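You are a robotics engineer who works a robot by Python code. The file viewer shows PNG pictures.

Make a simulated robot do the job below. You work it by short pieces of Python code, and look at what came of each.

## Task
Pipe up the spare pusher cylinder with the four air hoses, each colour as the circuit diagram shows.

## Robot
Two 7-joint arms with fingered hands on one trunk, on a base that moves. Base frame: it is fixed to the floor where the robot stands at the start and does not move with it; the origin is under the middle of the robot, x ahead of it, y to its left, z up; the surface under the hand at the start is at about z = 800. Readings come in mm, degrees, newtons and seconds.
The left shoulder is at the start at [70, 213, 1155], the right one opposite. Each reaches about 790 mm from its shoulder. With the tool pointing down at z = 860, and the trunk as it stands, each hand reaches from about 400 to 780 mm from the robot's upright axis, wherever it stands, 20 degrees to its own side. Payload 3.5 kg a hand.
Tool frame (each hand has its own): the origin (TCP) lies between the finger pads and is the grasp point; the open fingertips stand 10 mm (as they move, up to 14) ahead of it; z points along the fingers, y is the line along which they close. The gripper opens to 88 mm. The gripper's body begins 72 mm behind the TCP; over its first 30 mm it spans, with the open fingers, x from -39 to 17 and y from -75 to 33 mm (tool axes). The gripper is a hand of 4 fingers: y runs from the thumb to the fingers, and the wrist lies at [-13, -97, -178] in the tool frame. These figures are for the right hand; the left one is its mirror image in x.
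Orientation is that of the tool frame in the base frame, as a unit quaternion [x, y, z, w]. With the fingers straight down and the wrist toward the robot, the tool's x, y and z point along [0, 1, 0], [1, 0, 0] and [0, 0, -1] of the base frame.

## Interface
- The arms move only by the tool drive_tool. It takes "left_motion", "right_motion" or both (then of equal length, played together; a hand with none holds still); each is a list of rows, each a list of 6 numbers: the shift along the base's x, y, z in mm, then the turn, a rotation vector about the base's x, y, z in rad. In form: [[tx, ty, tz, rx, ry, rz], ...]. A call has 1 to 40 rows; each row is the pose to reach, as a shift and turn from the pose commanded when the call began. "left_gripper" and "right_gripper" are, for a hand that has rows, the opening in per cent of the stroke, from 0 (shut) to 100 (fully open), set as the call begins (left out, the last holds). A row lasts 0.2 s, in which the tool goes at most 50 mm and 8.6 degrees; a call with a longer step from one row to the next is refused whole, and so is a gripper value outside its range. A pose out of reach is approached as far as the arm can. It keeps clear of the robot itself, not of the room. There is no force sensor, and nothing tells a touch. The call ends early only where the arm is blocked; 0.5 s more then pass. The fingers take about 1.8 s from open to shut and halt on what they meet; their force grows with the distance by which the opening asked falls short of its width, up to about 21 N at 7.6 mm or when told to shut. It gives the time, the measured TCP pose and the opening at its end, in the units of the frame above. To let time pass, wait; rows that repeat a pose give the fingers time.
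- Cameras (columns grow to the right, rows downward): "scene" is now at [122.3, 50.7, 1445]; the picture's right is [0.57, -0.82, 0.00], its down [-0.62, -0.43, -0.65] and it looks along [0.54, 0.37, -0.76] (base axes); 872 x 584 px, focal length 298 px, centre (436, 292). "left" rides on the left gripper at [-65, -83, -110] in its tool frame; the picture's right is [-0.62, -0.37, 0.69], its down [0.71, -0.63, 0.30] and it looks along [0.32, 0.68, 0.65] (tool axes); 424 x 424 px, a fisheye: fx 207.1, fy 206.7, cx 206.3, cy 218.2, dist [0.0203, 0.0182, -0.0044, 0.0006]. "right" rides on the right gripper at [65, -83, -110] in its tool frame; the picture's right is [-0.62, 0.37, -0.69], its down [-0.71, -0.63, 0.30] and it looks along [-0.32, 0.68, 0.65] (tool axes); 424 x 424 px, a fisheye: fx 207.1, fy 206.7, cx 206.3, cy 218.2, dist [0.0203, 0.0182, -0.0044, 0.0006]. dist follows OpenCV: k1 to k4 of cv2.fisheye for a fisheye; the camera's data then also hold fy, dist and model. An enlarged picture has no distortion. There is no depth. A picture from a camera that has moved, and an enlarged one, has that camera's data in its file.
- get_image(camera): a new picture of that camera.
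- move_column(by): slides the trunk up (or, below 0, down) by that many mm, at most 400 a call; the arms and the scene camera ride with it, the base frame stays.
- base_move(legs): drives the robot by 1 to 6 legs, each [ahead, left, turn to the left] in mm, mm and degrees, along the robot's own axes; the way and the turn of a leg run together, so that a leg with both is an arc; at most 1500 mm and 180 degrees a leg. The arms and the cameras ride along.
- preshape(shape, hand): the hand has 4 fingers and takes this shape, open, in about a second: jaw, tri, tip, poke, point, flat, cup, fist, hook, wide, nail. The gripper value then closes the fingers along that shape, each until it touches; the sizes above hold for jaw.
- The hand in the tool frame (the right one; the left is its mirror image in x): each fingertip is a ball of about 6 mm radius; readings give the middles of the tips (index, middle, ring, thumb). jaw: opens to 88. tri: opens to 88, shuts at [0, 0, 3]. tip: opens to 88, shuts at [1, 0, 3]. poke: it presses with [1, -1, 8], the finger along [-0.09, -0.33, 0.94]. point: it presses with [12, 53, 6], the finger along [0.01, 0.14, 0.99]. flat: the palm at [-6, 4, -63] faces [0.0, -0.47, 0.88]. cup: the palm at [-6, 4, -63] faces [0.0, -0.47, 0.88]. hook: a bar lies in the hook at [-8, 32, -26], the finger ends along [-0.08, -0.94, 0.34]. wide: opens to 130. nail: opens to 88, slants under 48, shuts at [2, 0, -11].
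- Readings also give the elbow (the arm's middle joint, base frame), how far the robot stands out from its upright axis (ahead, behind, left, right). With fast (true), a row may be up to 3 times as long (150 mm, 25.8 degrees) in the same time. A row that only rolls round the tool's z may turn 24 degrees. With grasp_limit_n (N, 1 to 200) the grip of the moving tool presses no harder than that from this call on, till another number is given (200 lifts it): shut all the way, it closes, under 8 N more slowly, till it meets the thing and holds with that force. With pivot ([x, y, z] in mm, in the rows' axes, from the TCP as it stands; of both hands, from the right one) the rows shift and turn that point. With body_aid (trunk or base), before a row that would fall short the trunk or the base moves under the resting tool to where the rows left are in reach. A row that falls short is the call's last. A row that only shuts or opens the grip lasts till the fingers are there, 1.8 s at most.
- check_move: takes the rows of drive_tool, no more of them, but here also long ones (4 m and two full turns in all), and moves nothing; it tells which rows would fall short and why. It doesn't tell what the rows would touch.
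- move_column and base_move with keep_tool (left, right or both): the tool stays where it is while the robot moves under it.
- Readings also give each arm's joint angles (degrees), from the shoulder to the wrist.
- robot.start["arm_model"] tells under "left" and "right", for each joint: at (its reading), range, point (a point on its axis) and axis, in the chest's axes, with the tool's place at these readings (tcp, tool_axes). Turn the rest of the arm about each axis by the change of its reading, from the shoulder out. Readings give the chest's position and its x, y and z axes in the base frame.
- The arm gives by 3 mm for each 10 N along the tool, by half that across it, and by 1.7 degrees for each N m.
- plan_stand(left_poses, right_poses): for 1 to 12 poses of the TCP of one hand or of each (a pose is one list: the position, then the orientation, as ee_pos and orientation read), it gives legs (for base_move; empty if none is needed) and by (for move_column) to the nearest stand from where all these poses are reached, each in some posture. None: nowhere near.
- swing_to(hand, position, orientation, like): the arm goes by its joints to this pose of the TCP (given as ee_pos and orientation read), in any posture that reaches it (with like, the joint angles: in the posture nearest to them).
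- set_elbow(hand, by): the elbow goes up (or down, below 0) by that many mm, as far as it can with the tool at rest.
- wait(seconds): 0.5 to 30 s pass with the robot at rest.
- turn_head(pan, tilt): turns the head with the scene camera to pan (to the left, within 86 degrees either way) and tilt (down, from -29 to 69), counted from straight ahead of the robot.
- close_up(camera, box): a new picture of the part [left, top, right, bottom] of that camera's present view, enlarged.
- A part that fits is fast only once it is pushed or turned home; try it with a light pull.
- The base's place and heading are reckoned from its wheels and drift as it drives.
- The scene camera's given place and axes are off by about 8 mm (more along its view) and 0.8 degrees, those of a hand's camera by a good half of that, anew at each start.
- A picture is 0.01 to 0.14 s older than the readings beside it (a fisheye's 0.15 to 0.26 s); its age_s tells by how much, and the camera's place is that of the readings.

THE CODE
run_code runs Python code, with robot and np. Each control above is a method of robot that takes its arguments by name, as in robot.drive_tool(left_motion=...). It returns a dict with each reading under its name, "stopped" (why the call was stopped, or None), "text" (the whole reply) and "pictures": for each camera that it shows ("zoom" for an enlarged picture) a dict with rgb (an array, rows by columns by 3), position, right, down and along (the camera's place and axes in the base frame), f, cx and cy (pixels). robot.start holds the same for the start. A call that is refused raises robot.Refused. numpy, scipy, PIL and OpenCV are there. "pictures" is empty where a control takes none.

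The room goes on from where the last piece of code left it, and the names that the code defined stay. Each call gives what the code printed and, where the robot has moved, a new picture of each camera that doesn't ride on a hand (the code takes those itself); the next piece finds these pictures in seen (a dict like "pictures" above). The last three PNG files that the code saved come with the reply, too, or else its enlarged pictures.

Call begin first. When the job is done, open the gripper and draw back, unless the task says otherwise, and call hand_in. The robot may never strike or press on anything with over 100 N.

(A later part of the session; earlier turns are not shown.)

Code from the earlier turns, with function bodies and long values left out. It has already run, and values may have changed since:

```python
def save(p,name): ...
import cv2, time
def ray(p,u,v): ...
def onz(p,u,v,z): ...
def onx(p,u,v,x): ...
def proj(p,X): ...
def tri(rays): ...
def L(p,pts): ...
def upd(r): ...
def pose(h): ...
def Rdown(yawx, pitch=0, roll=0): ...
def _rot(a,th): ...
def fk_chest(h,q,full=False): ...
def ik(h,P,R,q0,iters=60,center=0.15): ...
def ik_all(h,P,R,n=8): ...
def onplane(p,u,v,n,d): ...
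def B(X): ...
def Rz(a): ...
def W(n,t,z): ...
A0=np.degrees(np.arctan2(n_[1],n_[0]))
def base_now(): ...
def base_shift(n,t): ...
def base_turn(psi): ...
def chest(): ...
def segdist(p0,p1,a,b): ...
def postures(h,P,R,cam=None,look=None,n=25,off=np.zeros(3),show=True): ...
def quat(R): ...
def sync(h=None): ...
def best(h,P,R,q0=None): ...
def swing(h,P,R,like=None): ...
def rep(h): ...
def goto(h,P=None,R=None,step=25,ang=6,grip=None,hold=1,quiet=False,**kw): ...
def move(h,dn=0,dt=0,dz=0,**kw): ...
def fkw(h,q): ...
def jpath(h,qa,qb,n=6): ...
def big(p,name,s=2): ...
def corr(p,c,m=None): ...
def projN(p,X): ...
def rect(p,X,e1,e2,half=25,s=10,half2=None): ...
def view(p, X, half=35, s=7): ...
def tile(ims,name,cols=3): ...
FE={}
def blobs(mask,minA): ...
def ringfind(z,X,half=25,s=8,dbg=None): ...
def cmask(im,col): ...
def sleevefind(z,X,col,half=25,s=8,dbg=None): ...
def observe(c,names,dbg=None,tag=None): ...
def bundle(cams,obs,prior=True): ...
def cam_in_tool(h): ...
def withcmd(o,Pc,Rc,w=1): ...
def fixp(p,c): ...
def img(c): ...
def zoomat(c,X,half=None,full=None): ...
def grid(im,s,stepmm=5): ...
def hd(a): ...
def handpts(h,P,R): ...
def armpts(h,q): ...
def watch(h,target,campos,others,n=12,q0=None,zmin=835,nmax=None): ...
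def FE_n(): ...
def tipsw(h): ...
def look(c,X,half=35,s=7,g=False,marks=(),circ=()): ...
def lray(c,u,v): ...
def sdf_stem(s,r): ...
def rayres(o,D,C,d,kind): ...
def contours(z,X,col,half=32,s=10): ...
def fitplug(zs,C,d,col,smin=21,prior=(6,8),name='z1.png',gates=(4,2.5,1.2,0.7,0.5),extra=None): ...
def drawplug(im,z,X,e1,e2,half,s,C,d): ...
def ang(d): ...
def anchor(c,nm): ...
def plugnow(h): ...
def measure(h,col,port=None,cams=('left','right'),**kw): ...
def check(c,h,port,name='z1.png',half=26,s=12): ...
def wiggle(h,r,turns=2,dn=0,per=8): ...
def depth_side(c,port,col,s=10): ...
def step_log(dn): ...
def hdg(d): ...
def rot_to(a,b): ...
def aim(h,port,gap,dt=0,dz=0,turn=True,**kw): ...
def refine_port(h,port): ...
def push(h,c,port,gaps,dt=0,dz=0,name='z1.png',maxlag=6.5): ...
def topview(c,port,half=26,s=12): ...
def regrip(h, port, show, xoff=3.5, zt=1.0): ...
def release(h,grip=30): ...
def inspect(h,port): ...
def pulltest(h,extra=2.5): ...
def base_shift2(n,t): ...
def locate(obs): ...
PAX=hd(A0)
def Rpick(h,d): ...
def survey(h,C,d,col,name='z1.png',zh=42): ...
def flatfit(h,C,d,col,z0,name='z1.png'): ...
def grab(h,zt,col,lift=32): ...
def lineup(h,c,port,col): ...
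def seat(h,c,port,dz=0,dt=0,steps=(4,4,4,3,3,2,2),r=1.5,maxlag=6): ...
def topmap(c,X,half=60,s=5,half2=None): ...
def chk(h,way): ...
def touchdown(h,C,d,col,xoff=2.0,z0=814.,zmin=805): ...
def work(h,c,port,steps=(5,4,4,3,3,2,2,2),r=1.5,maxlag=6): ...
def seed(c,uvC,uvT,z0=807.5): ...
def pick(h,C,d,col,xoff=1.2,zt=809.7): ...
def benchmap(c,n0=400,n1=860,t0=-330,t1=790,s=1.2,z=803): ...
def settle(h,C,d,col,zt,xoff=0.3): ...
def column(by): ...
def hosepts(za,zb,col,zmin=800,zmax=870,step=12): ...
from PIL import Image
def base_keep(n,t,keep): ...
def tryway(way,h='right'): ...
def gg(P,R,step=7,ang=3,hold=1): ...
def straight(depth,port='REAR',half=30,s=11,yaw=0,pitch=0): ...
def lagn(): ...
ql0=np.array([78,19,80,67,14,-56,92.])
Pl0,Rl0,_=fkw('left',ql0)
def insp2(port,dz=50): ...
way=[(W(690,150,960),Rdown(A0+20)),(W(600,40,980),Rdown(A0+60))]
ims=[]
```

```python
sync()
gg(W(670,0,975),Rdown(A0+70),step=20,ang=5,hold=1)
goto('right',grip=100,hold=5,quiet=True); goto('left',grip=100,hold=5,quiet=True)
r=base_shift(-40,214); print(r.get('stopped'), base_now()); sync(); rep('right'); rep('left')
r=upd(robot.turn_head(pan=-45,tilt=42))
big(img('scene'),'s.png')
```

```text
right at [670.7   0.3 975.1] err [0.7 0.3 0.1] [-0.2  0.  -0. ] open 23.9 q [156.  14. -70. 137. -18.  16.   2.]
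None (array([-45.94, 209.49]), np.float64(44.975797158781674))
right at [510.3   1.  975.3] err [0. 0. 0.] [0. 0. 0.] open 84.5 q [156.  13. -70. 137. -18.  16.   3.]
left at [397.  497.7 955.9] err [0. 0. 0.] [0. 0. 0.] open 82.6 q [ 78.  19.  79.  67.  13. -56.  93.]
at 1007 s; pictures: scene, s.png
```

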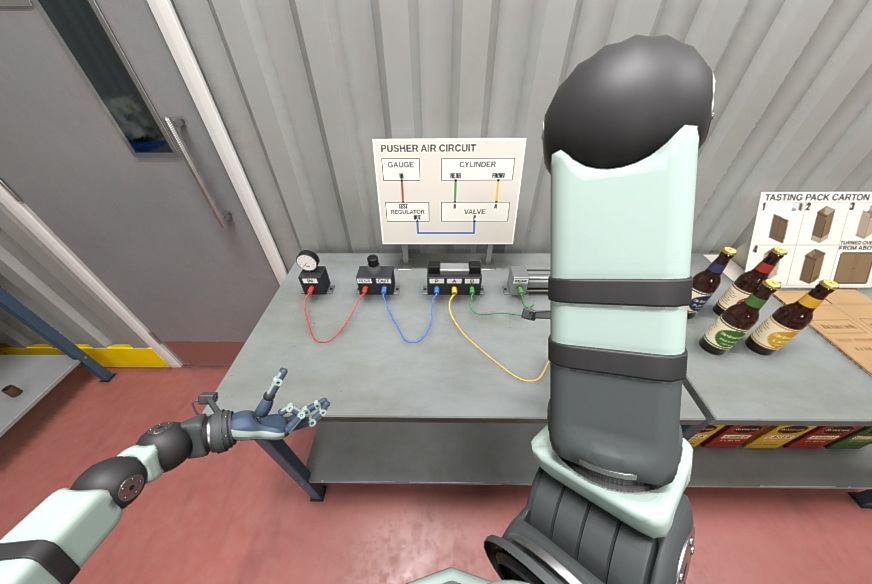

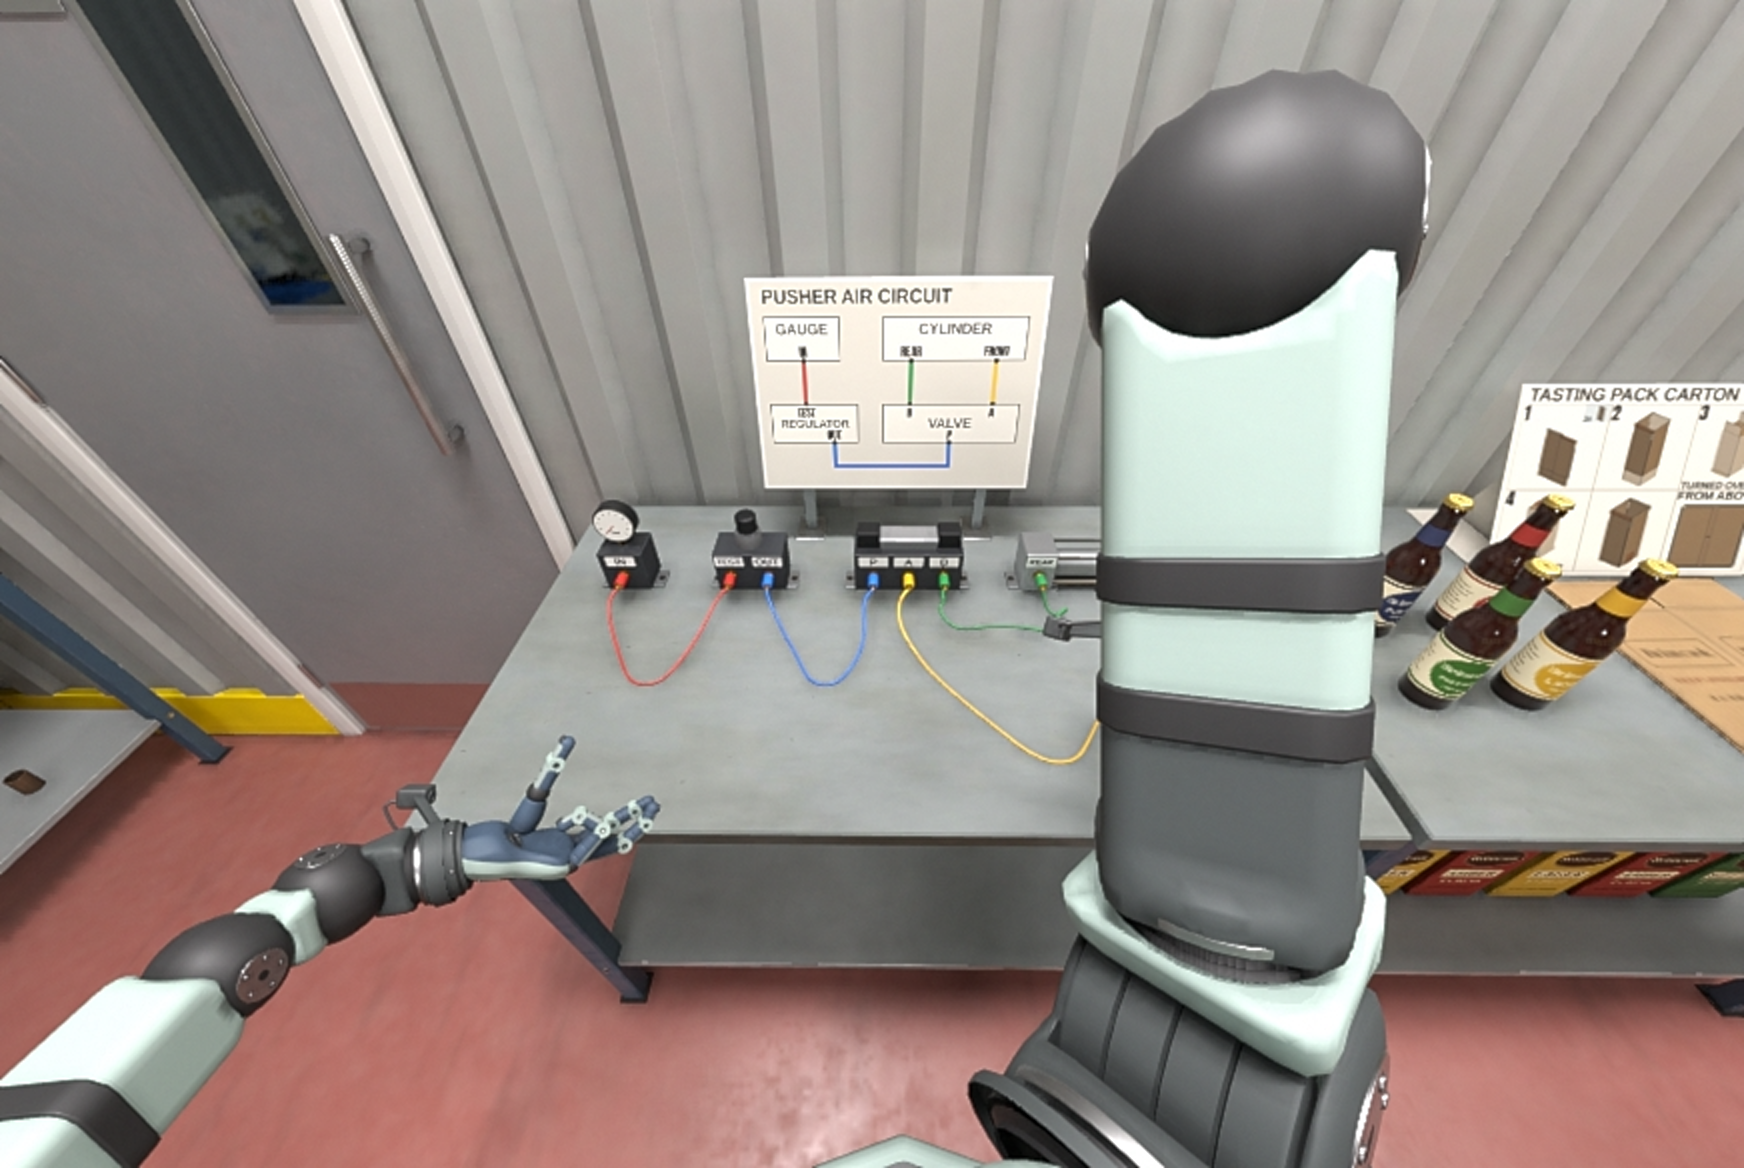

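```python
Image.fromarray(benchmap('right',460,880,-300,280,1.7,806)).save('z0.png')
Image.fromarray(look('left',W(730,0,820),130,3.5)).save('z1.png')
```

```text
at 1007 s; pictures: z0.png, z1.png
```

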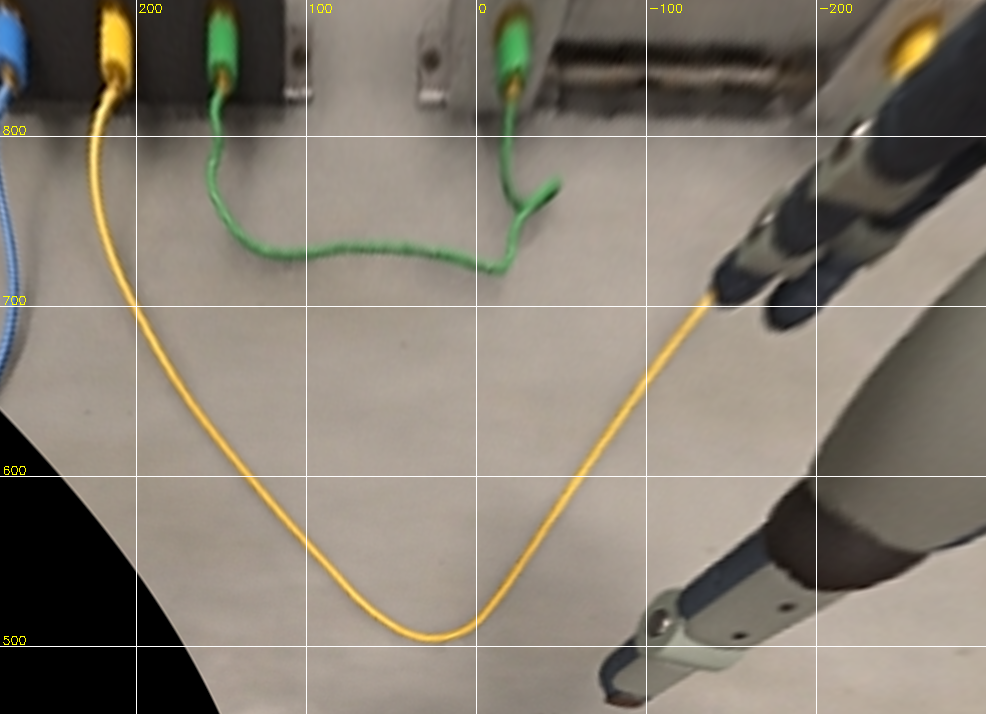

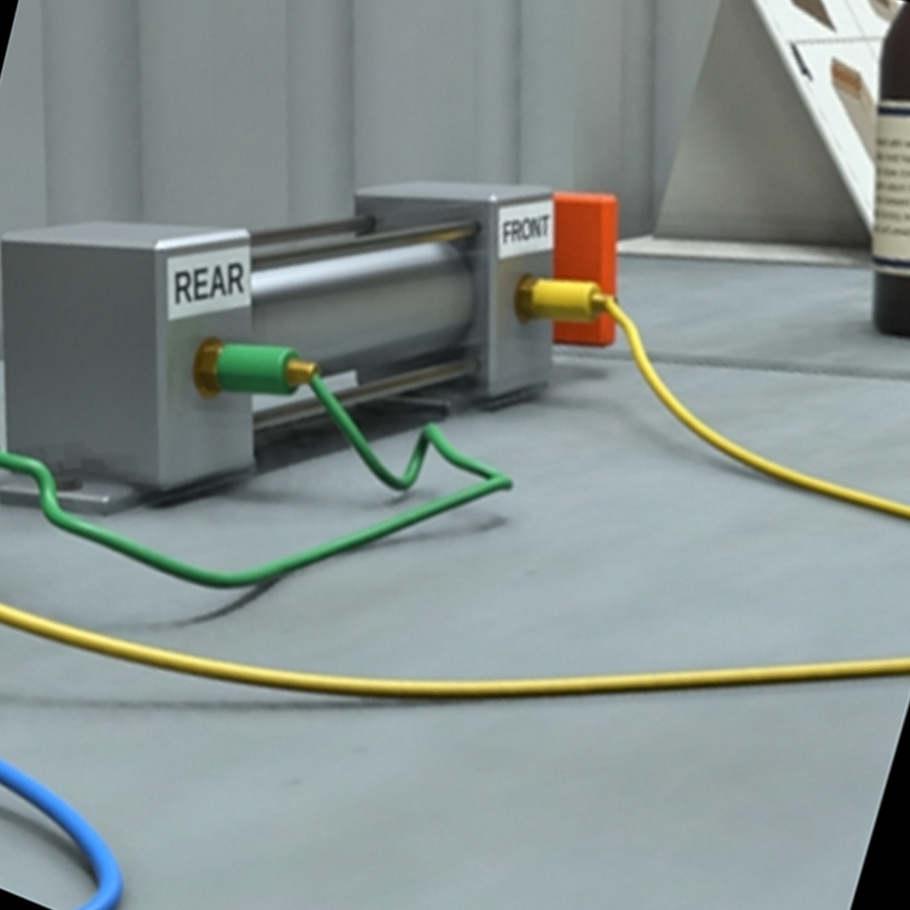

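```python
r=base_shift(100,214); print(r.get('stopped'), base_now()); sync(); rep('right')
way=[(W(715,55,900),Rdown(A0+90)),(W(728,55,811),Rdown(A0+90)),(W(630,62,811),Rdown(A0+90))]
tryway(way)
goto('right',*way[0],step=20,ang=5,grip=55,hold=4)
zr=zoomat('right',W(735,60,815),100); zl=zoomat('left',W(735,60,815),110)
for u,v,X,a,b in hosepts(zr,zl,'g',step=30):
    if b-a<15: print(X.round(0),end=' ')
Image.fromarray(benchmap('right',560,880,-120,240,2,812)).save('z0.png')
```

```text
None (array([107.3 , 214.09]), np.float64(44.87579715878168))
right at [659.1   5.7 975.9] err [0. 0. 0.] [0. 0. 0.] open 84.5 q [156.  13. -70. 137. -18.  16.   2.]
every row is in reach
right at [714.8  54.5 899.7] err [-0.2 -0.5 -0.3] [-0.1  0.1 -0. ] open 48.5 q [143.  27. -58. 124. -26.  23. -11.]
[782. 144. 839.] [774. -11. 825.]
at 1011 s; pictures: scene, z0.png
```

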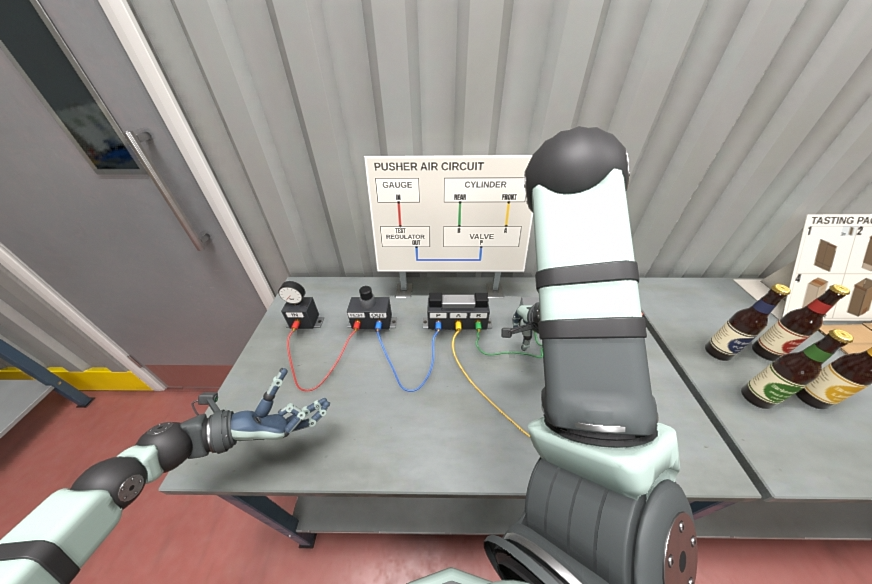

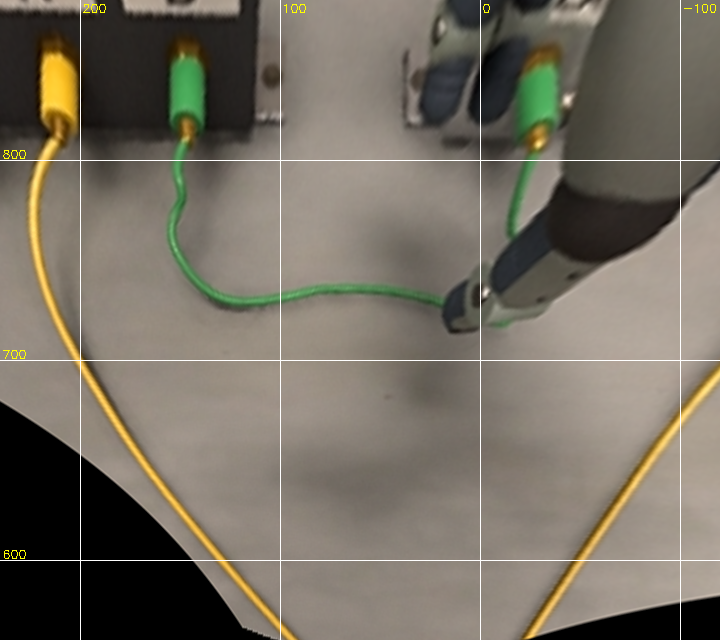

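```python
goto('right',W(730,50,830),step=12,hold=0,quiet=True); goto('right',W(730,50,811),step=5,hold=2)
ims=[look('left',W(720,50,820),100,3)]
for n in (680,645):
    goto('right',W(n,62,811.5),step=6,hold=2); ims.append(look('left',W(720,50,820),100,3))
tile(ims,'z1.png',3)
Image.fromarray(benchmap('right',560,880,-120,240,2,812)).save('z0.png')
```

```text
right at [729.4  50.3 810.9] err [-0.6  0.3 -0.1] [-0.1  0.1 -0. ] open 48.5 q [128.  40. -45. 113. -22.  30. -10.]
right at [679.6  62.5 811.7] err [-0.4  0.5  0.2] [-0.1  0.1 -0. ] open 48.5 q [129.  39. -46. 124. -25.  39. -15.]
right at [643.4  61.9 810.6] err [-1.6 -0.1 -0.9] [-0.1  0.1 -0. ] open 48.8 q [130.  41. -48. 131. -31.  45. -23.]
at 1018 s; pictures: scene, z1.png, z0.png
```

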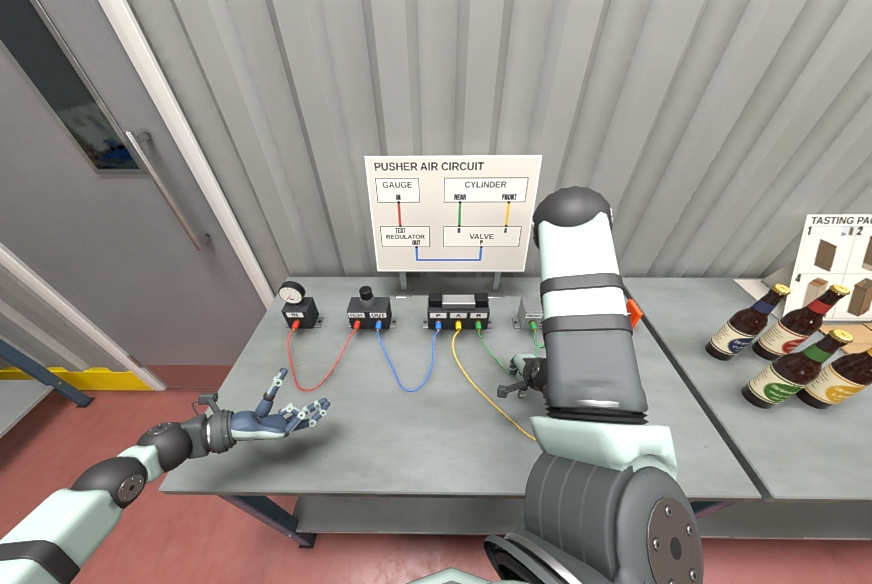

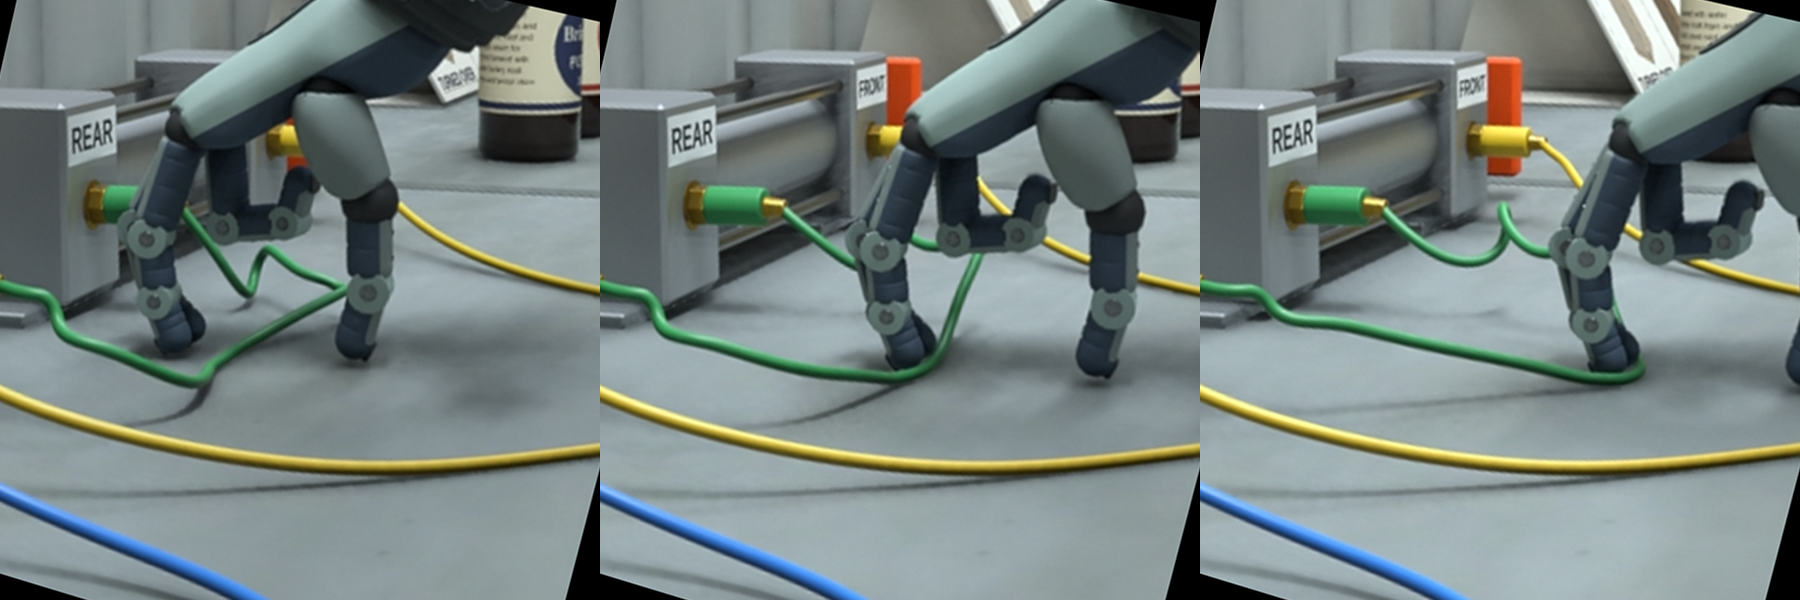

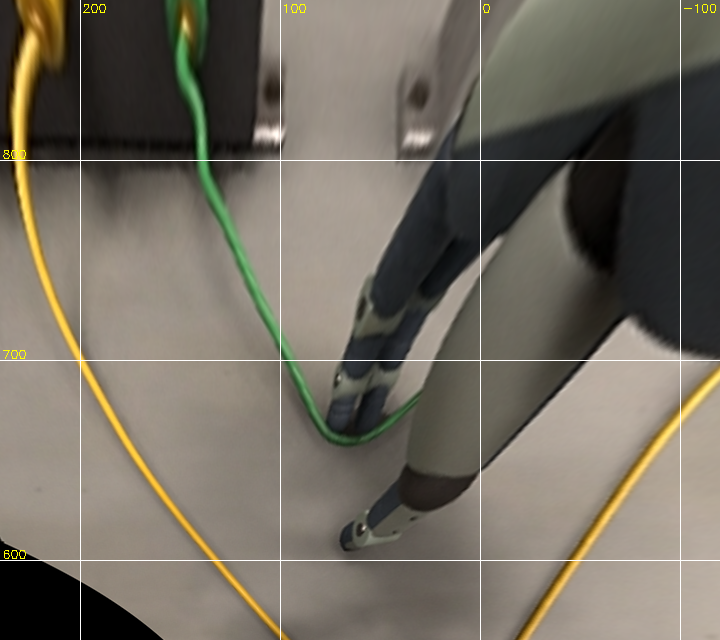

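```python
ims=[]
for n in (635,627):
    goto('right',W(n,66,811),step=3,hold=2); ims.append(look('left',W(720,50,820),100,4))
tile(ims,'z1.png',2)
```

```text
right at [634.3  67.6 811.3] err [-0.7  1.6  0.3] [-0.1 -0.1 -0. ] open 48.8 q [130.  42. -48. 133. -32.  47. -25.]
right at [627.3  67.9 812. ] err [0.3 1.9 1. ] [-0.1 -0.2  0. ] open 48.9 q [130.  42. -49. 134. -34.  48. -28.]
at 1021 s; pictures: scene, z1.png
```

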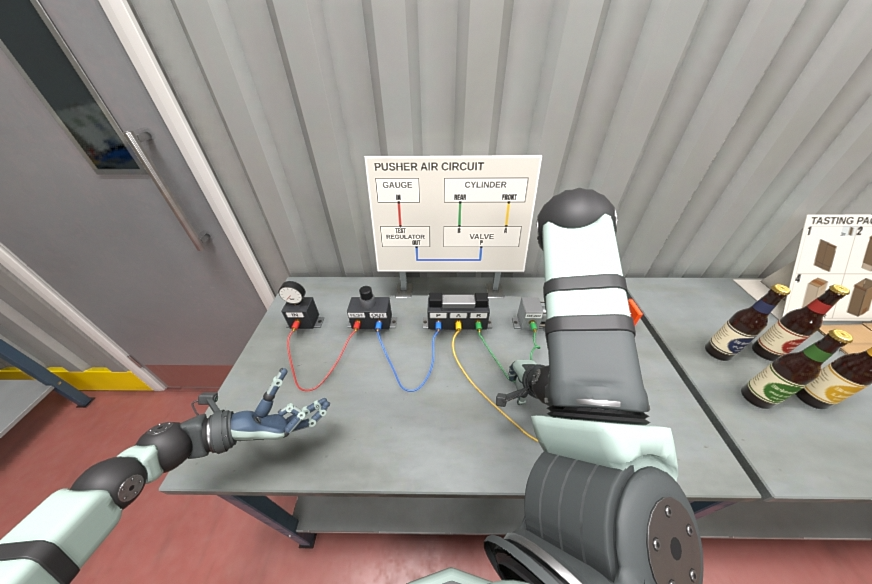

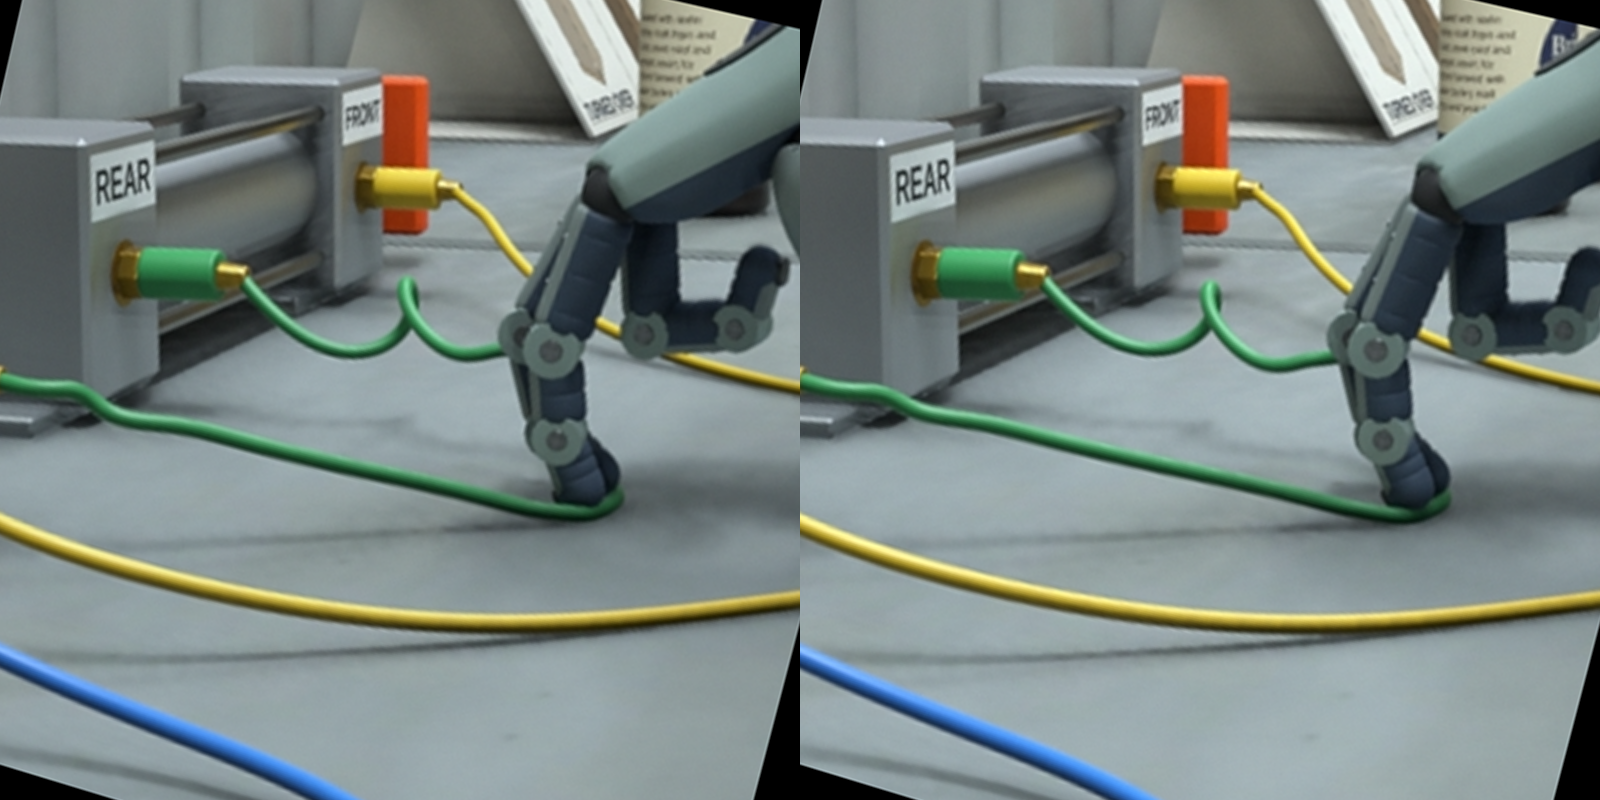

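```python
goto('right',W(650,62,812),step=5,hold=1,quiet=True)
a=look('left',W(720,50,820),100,4)
goto('right',W(654,62,835),step=5,hold=1,quiet=True)
b=look('left',W(720,50,820),100,4)
goto('right',W(654,62,900),step=10,hold=2)
tile([a,b],'z1.png',2)
Image.fromarray(look('left',W(720,50,820),100,5)).save('z0.png')
```

```text
right at [653.3  62.4 899.9] err [-0.7  0.4 -0.1] [-0.2  0.1 -0.2] open 48.3 q [144.  26. -62. 137. -32.  31. -20.]
at 1026 s; pictures: scene, z1.png, z0.png
```

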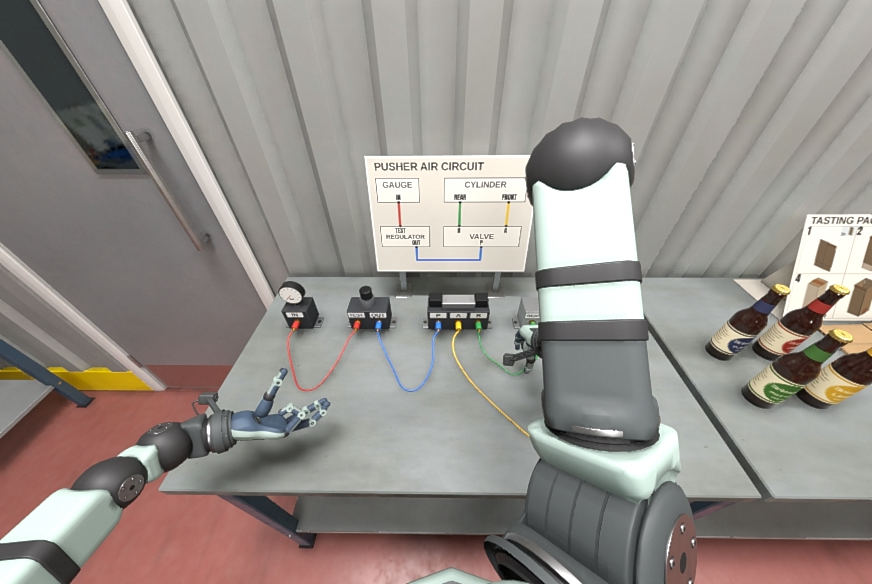

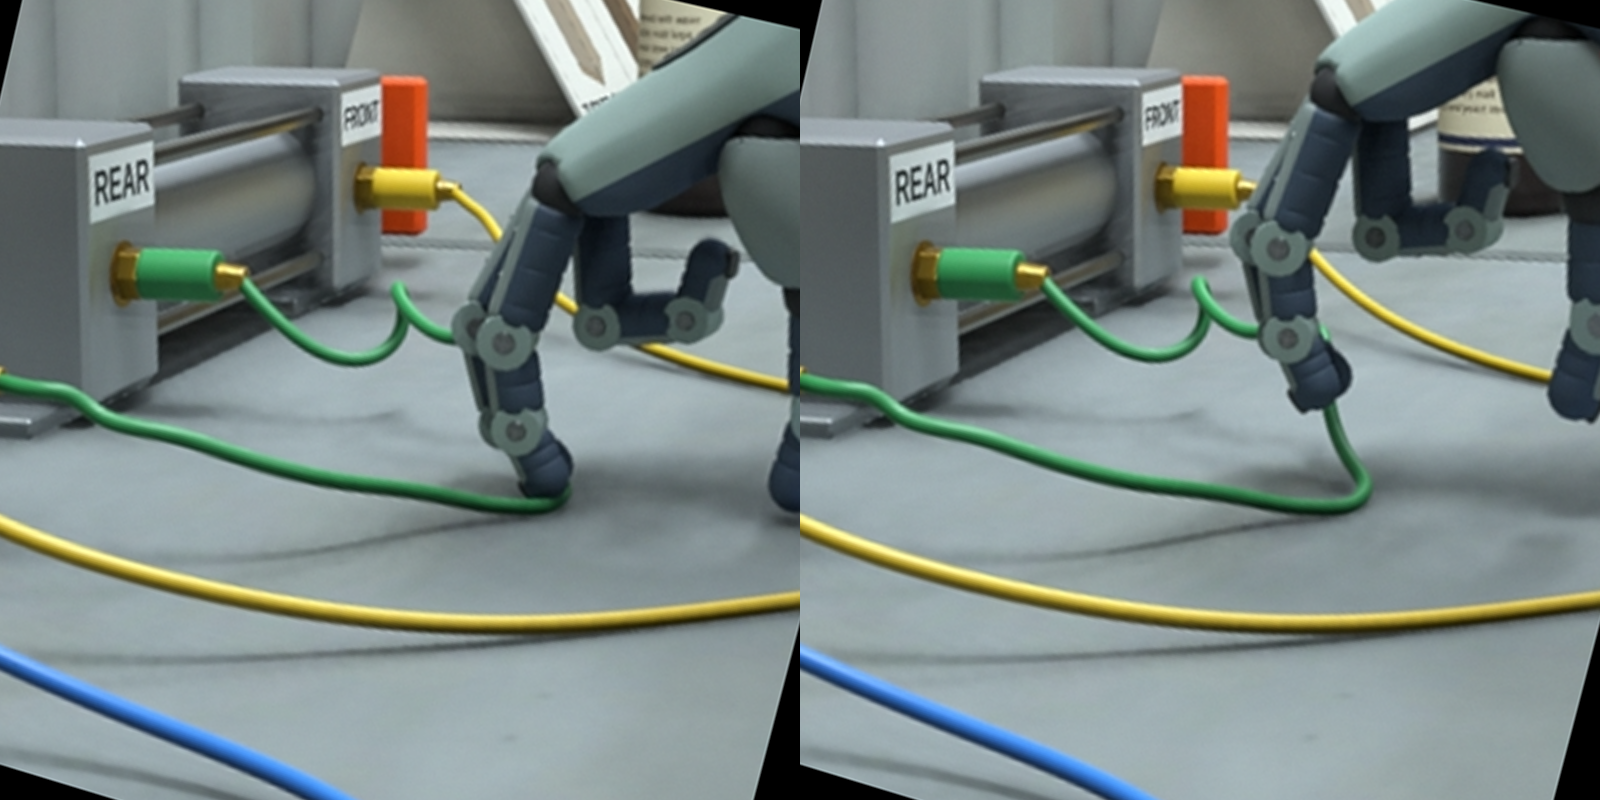

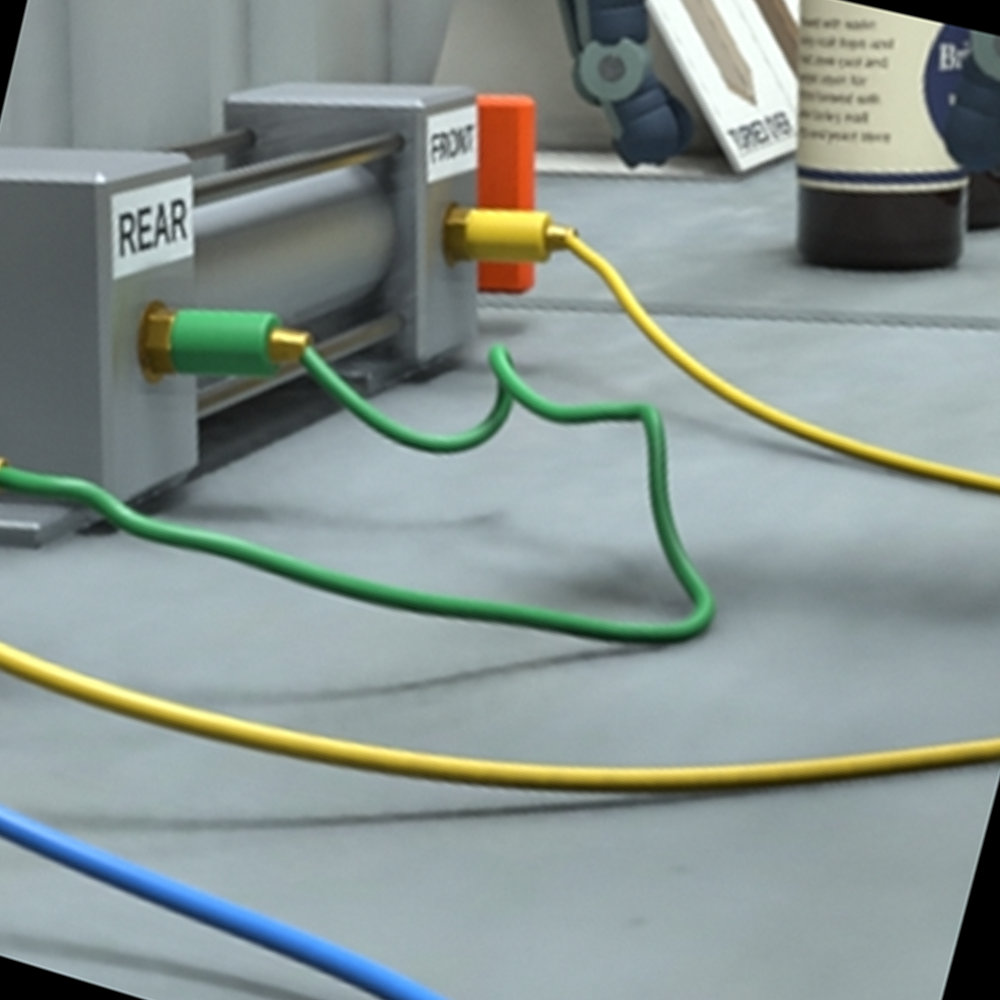

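```python
way=[(W(700,20,910),Rdown(A0+40)),(FE['REAR']+W(-75,-50,60),Rdown(A0))]
tryway(way)
for P,R in way: gg(P,R,step=20,ang=6,hold=0)
goto('right',grip=30,hold=3,quiet=True)
ims=[insp2(p,60) for p in ['REAR','B']]; tile(ims,'z0.png',2)
gg(W(690,40,965),Rdown(A0+45),step=20,ang=6,hold=0); gg(W(690,-20,975),Rdown(A0+70),step=20,ang=5,hold=1)
goto('right',grip=100,hold=5,quiet=True)
r=base_shift(-40,214); print(r.get('stopped'), base_now()); sync(); rep('right'); rep('left')
upd(robot.wait(seconds=3))
Image.fromarray(look('left',W(760,150,830),330,1.6)).save('z1.png')
```

```text
every row is in reach
right at [698.8  20.6 910.1] err [-1.2  0.6  0.1] [0.2 0.2 0. ] open 48.3 q [130.  10. -52. 125.  -2.   8.  58.]
right at [738.7 -57.2 898.8] err [-1.7  1.1 -1. ] [ 0.1  0.1 -0.2] open 48.3 q [123.  24. -52.  98.   6. -26.  85.]
right at [687.9  40.9 963.5] err [-2.1  0.9 -1.5] [ 0.   0.  -0.1] open 27.5 q [141.   3. -54. 130.  -2.   4.  50.]
right at [689.5 -18.7 975.5] err [-0.5  1.3  0.5] [-0.1  0.1  0.2] open 27.5 q [155.  18. -72. 129. -20.  12.   2.]
None (array([-41.84, 221.77]), np.float64(45.27579715878167))
right at [542.  -20.3 974.2] err [0. 0. 0.] [0. 0. 0.] open 87.8 q [155.  18. -72. 128. -20.  12.   2.]
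left at [396.9 501.6 957.6] err [0. 0. 0.] [0. 0. 0.] open 82.6 q [ 78.  19.  79.  67.  13. -56.  93.]
at 1046 s; pictures: scene, z0.png, z1.png
```

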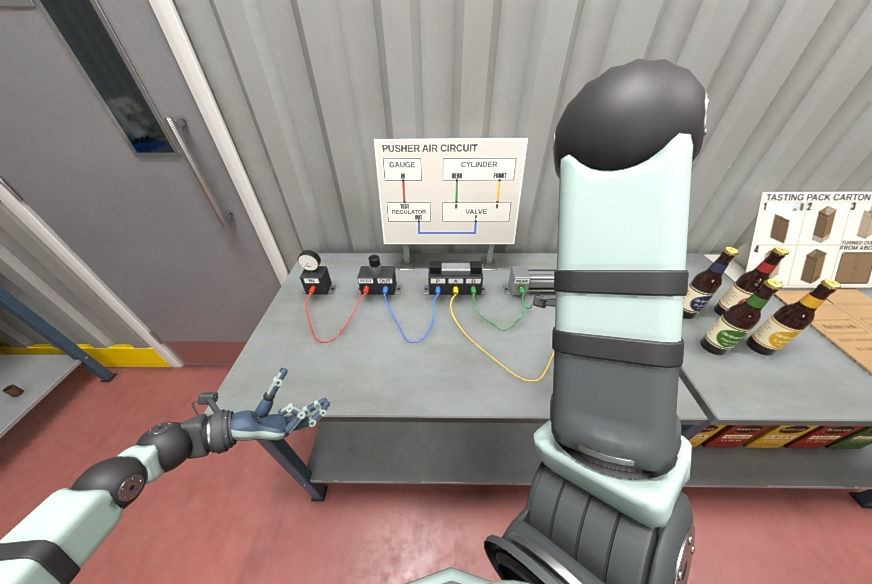

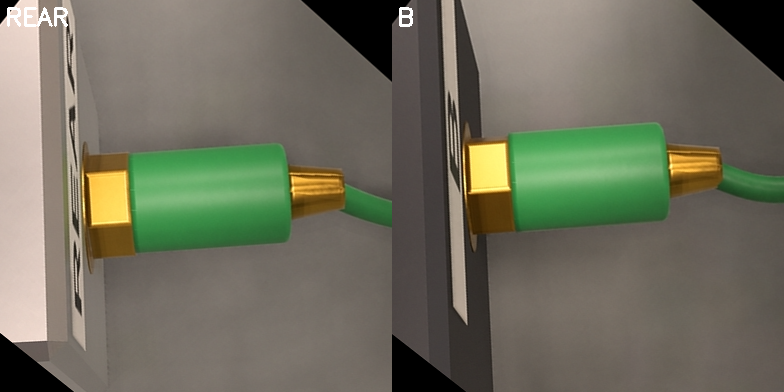

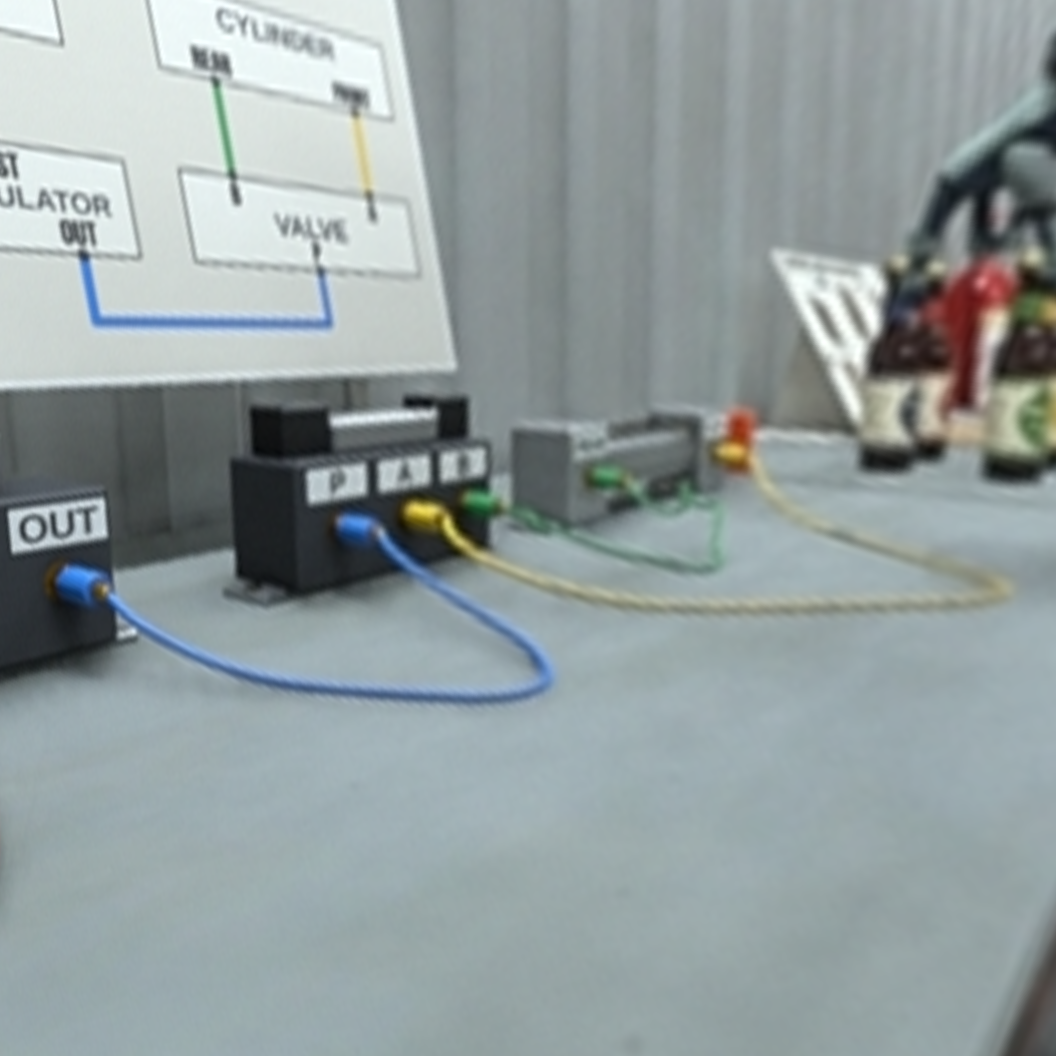

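Request:
hand_in()

```text
Handed in.
```

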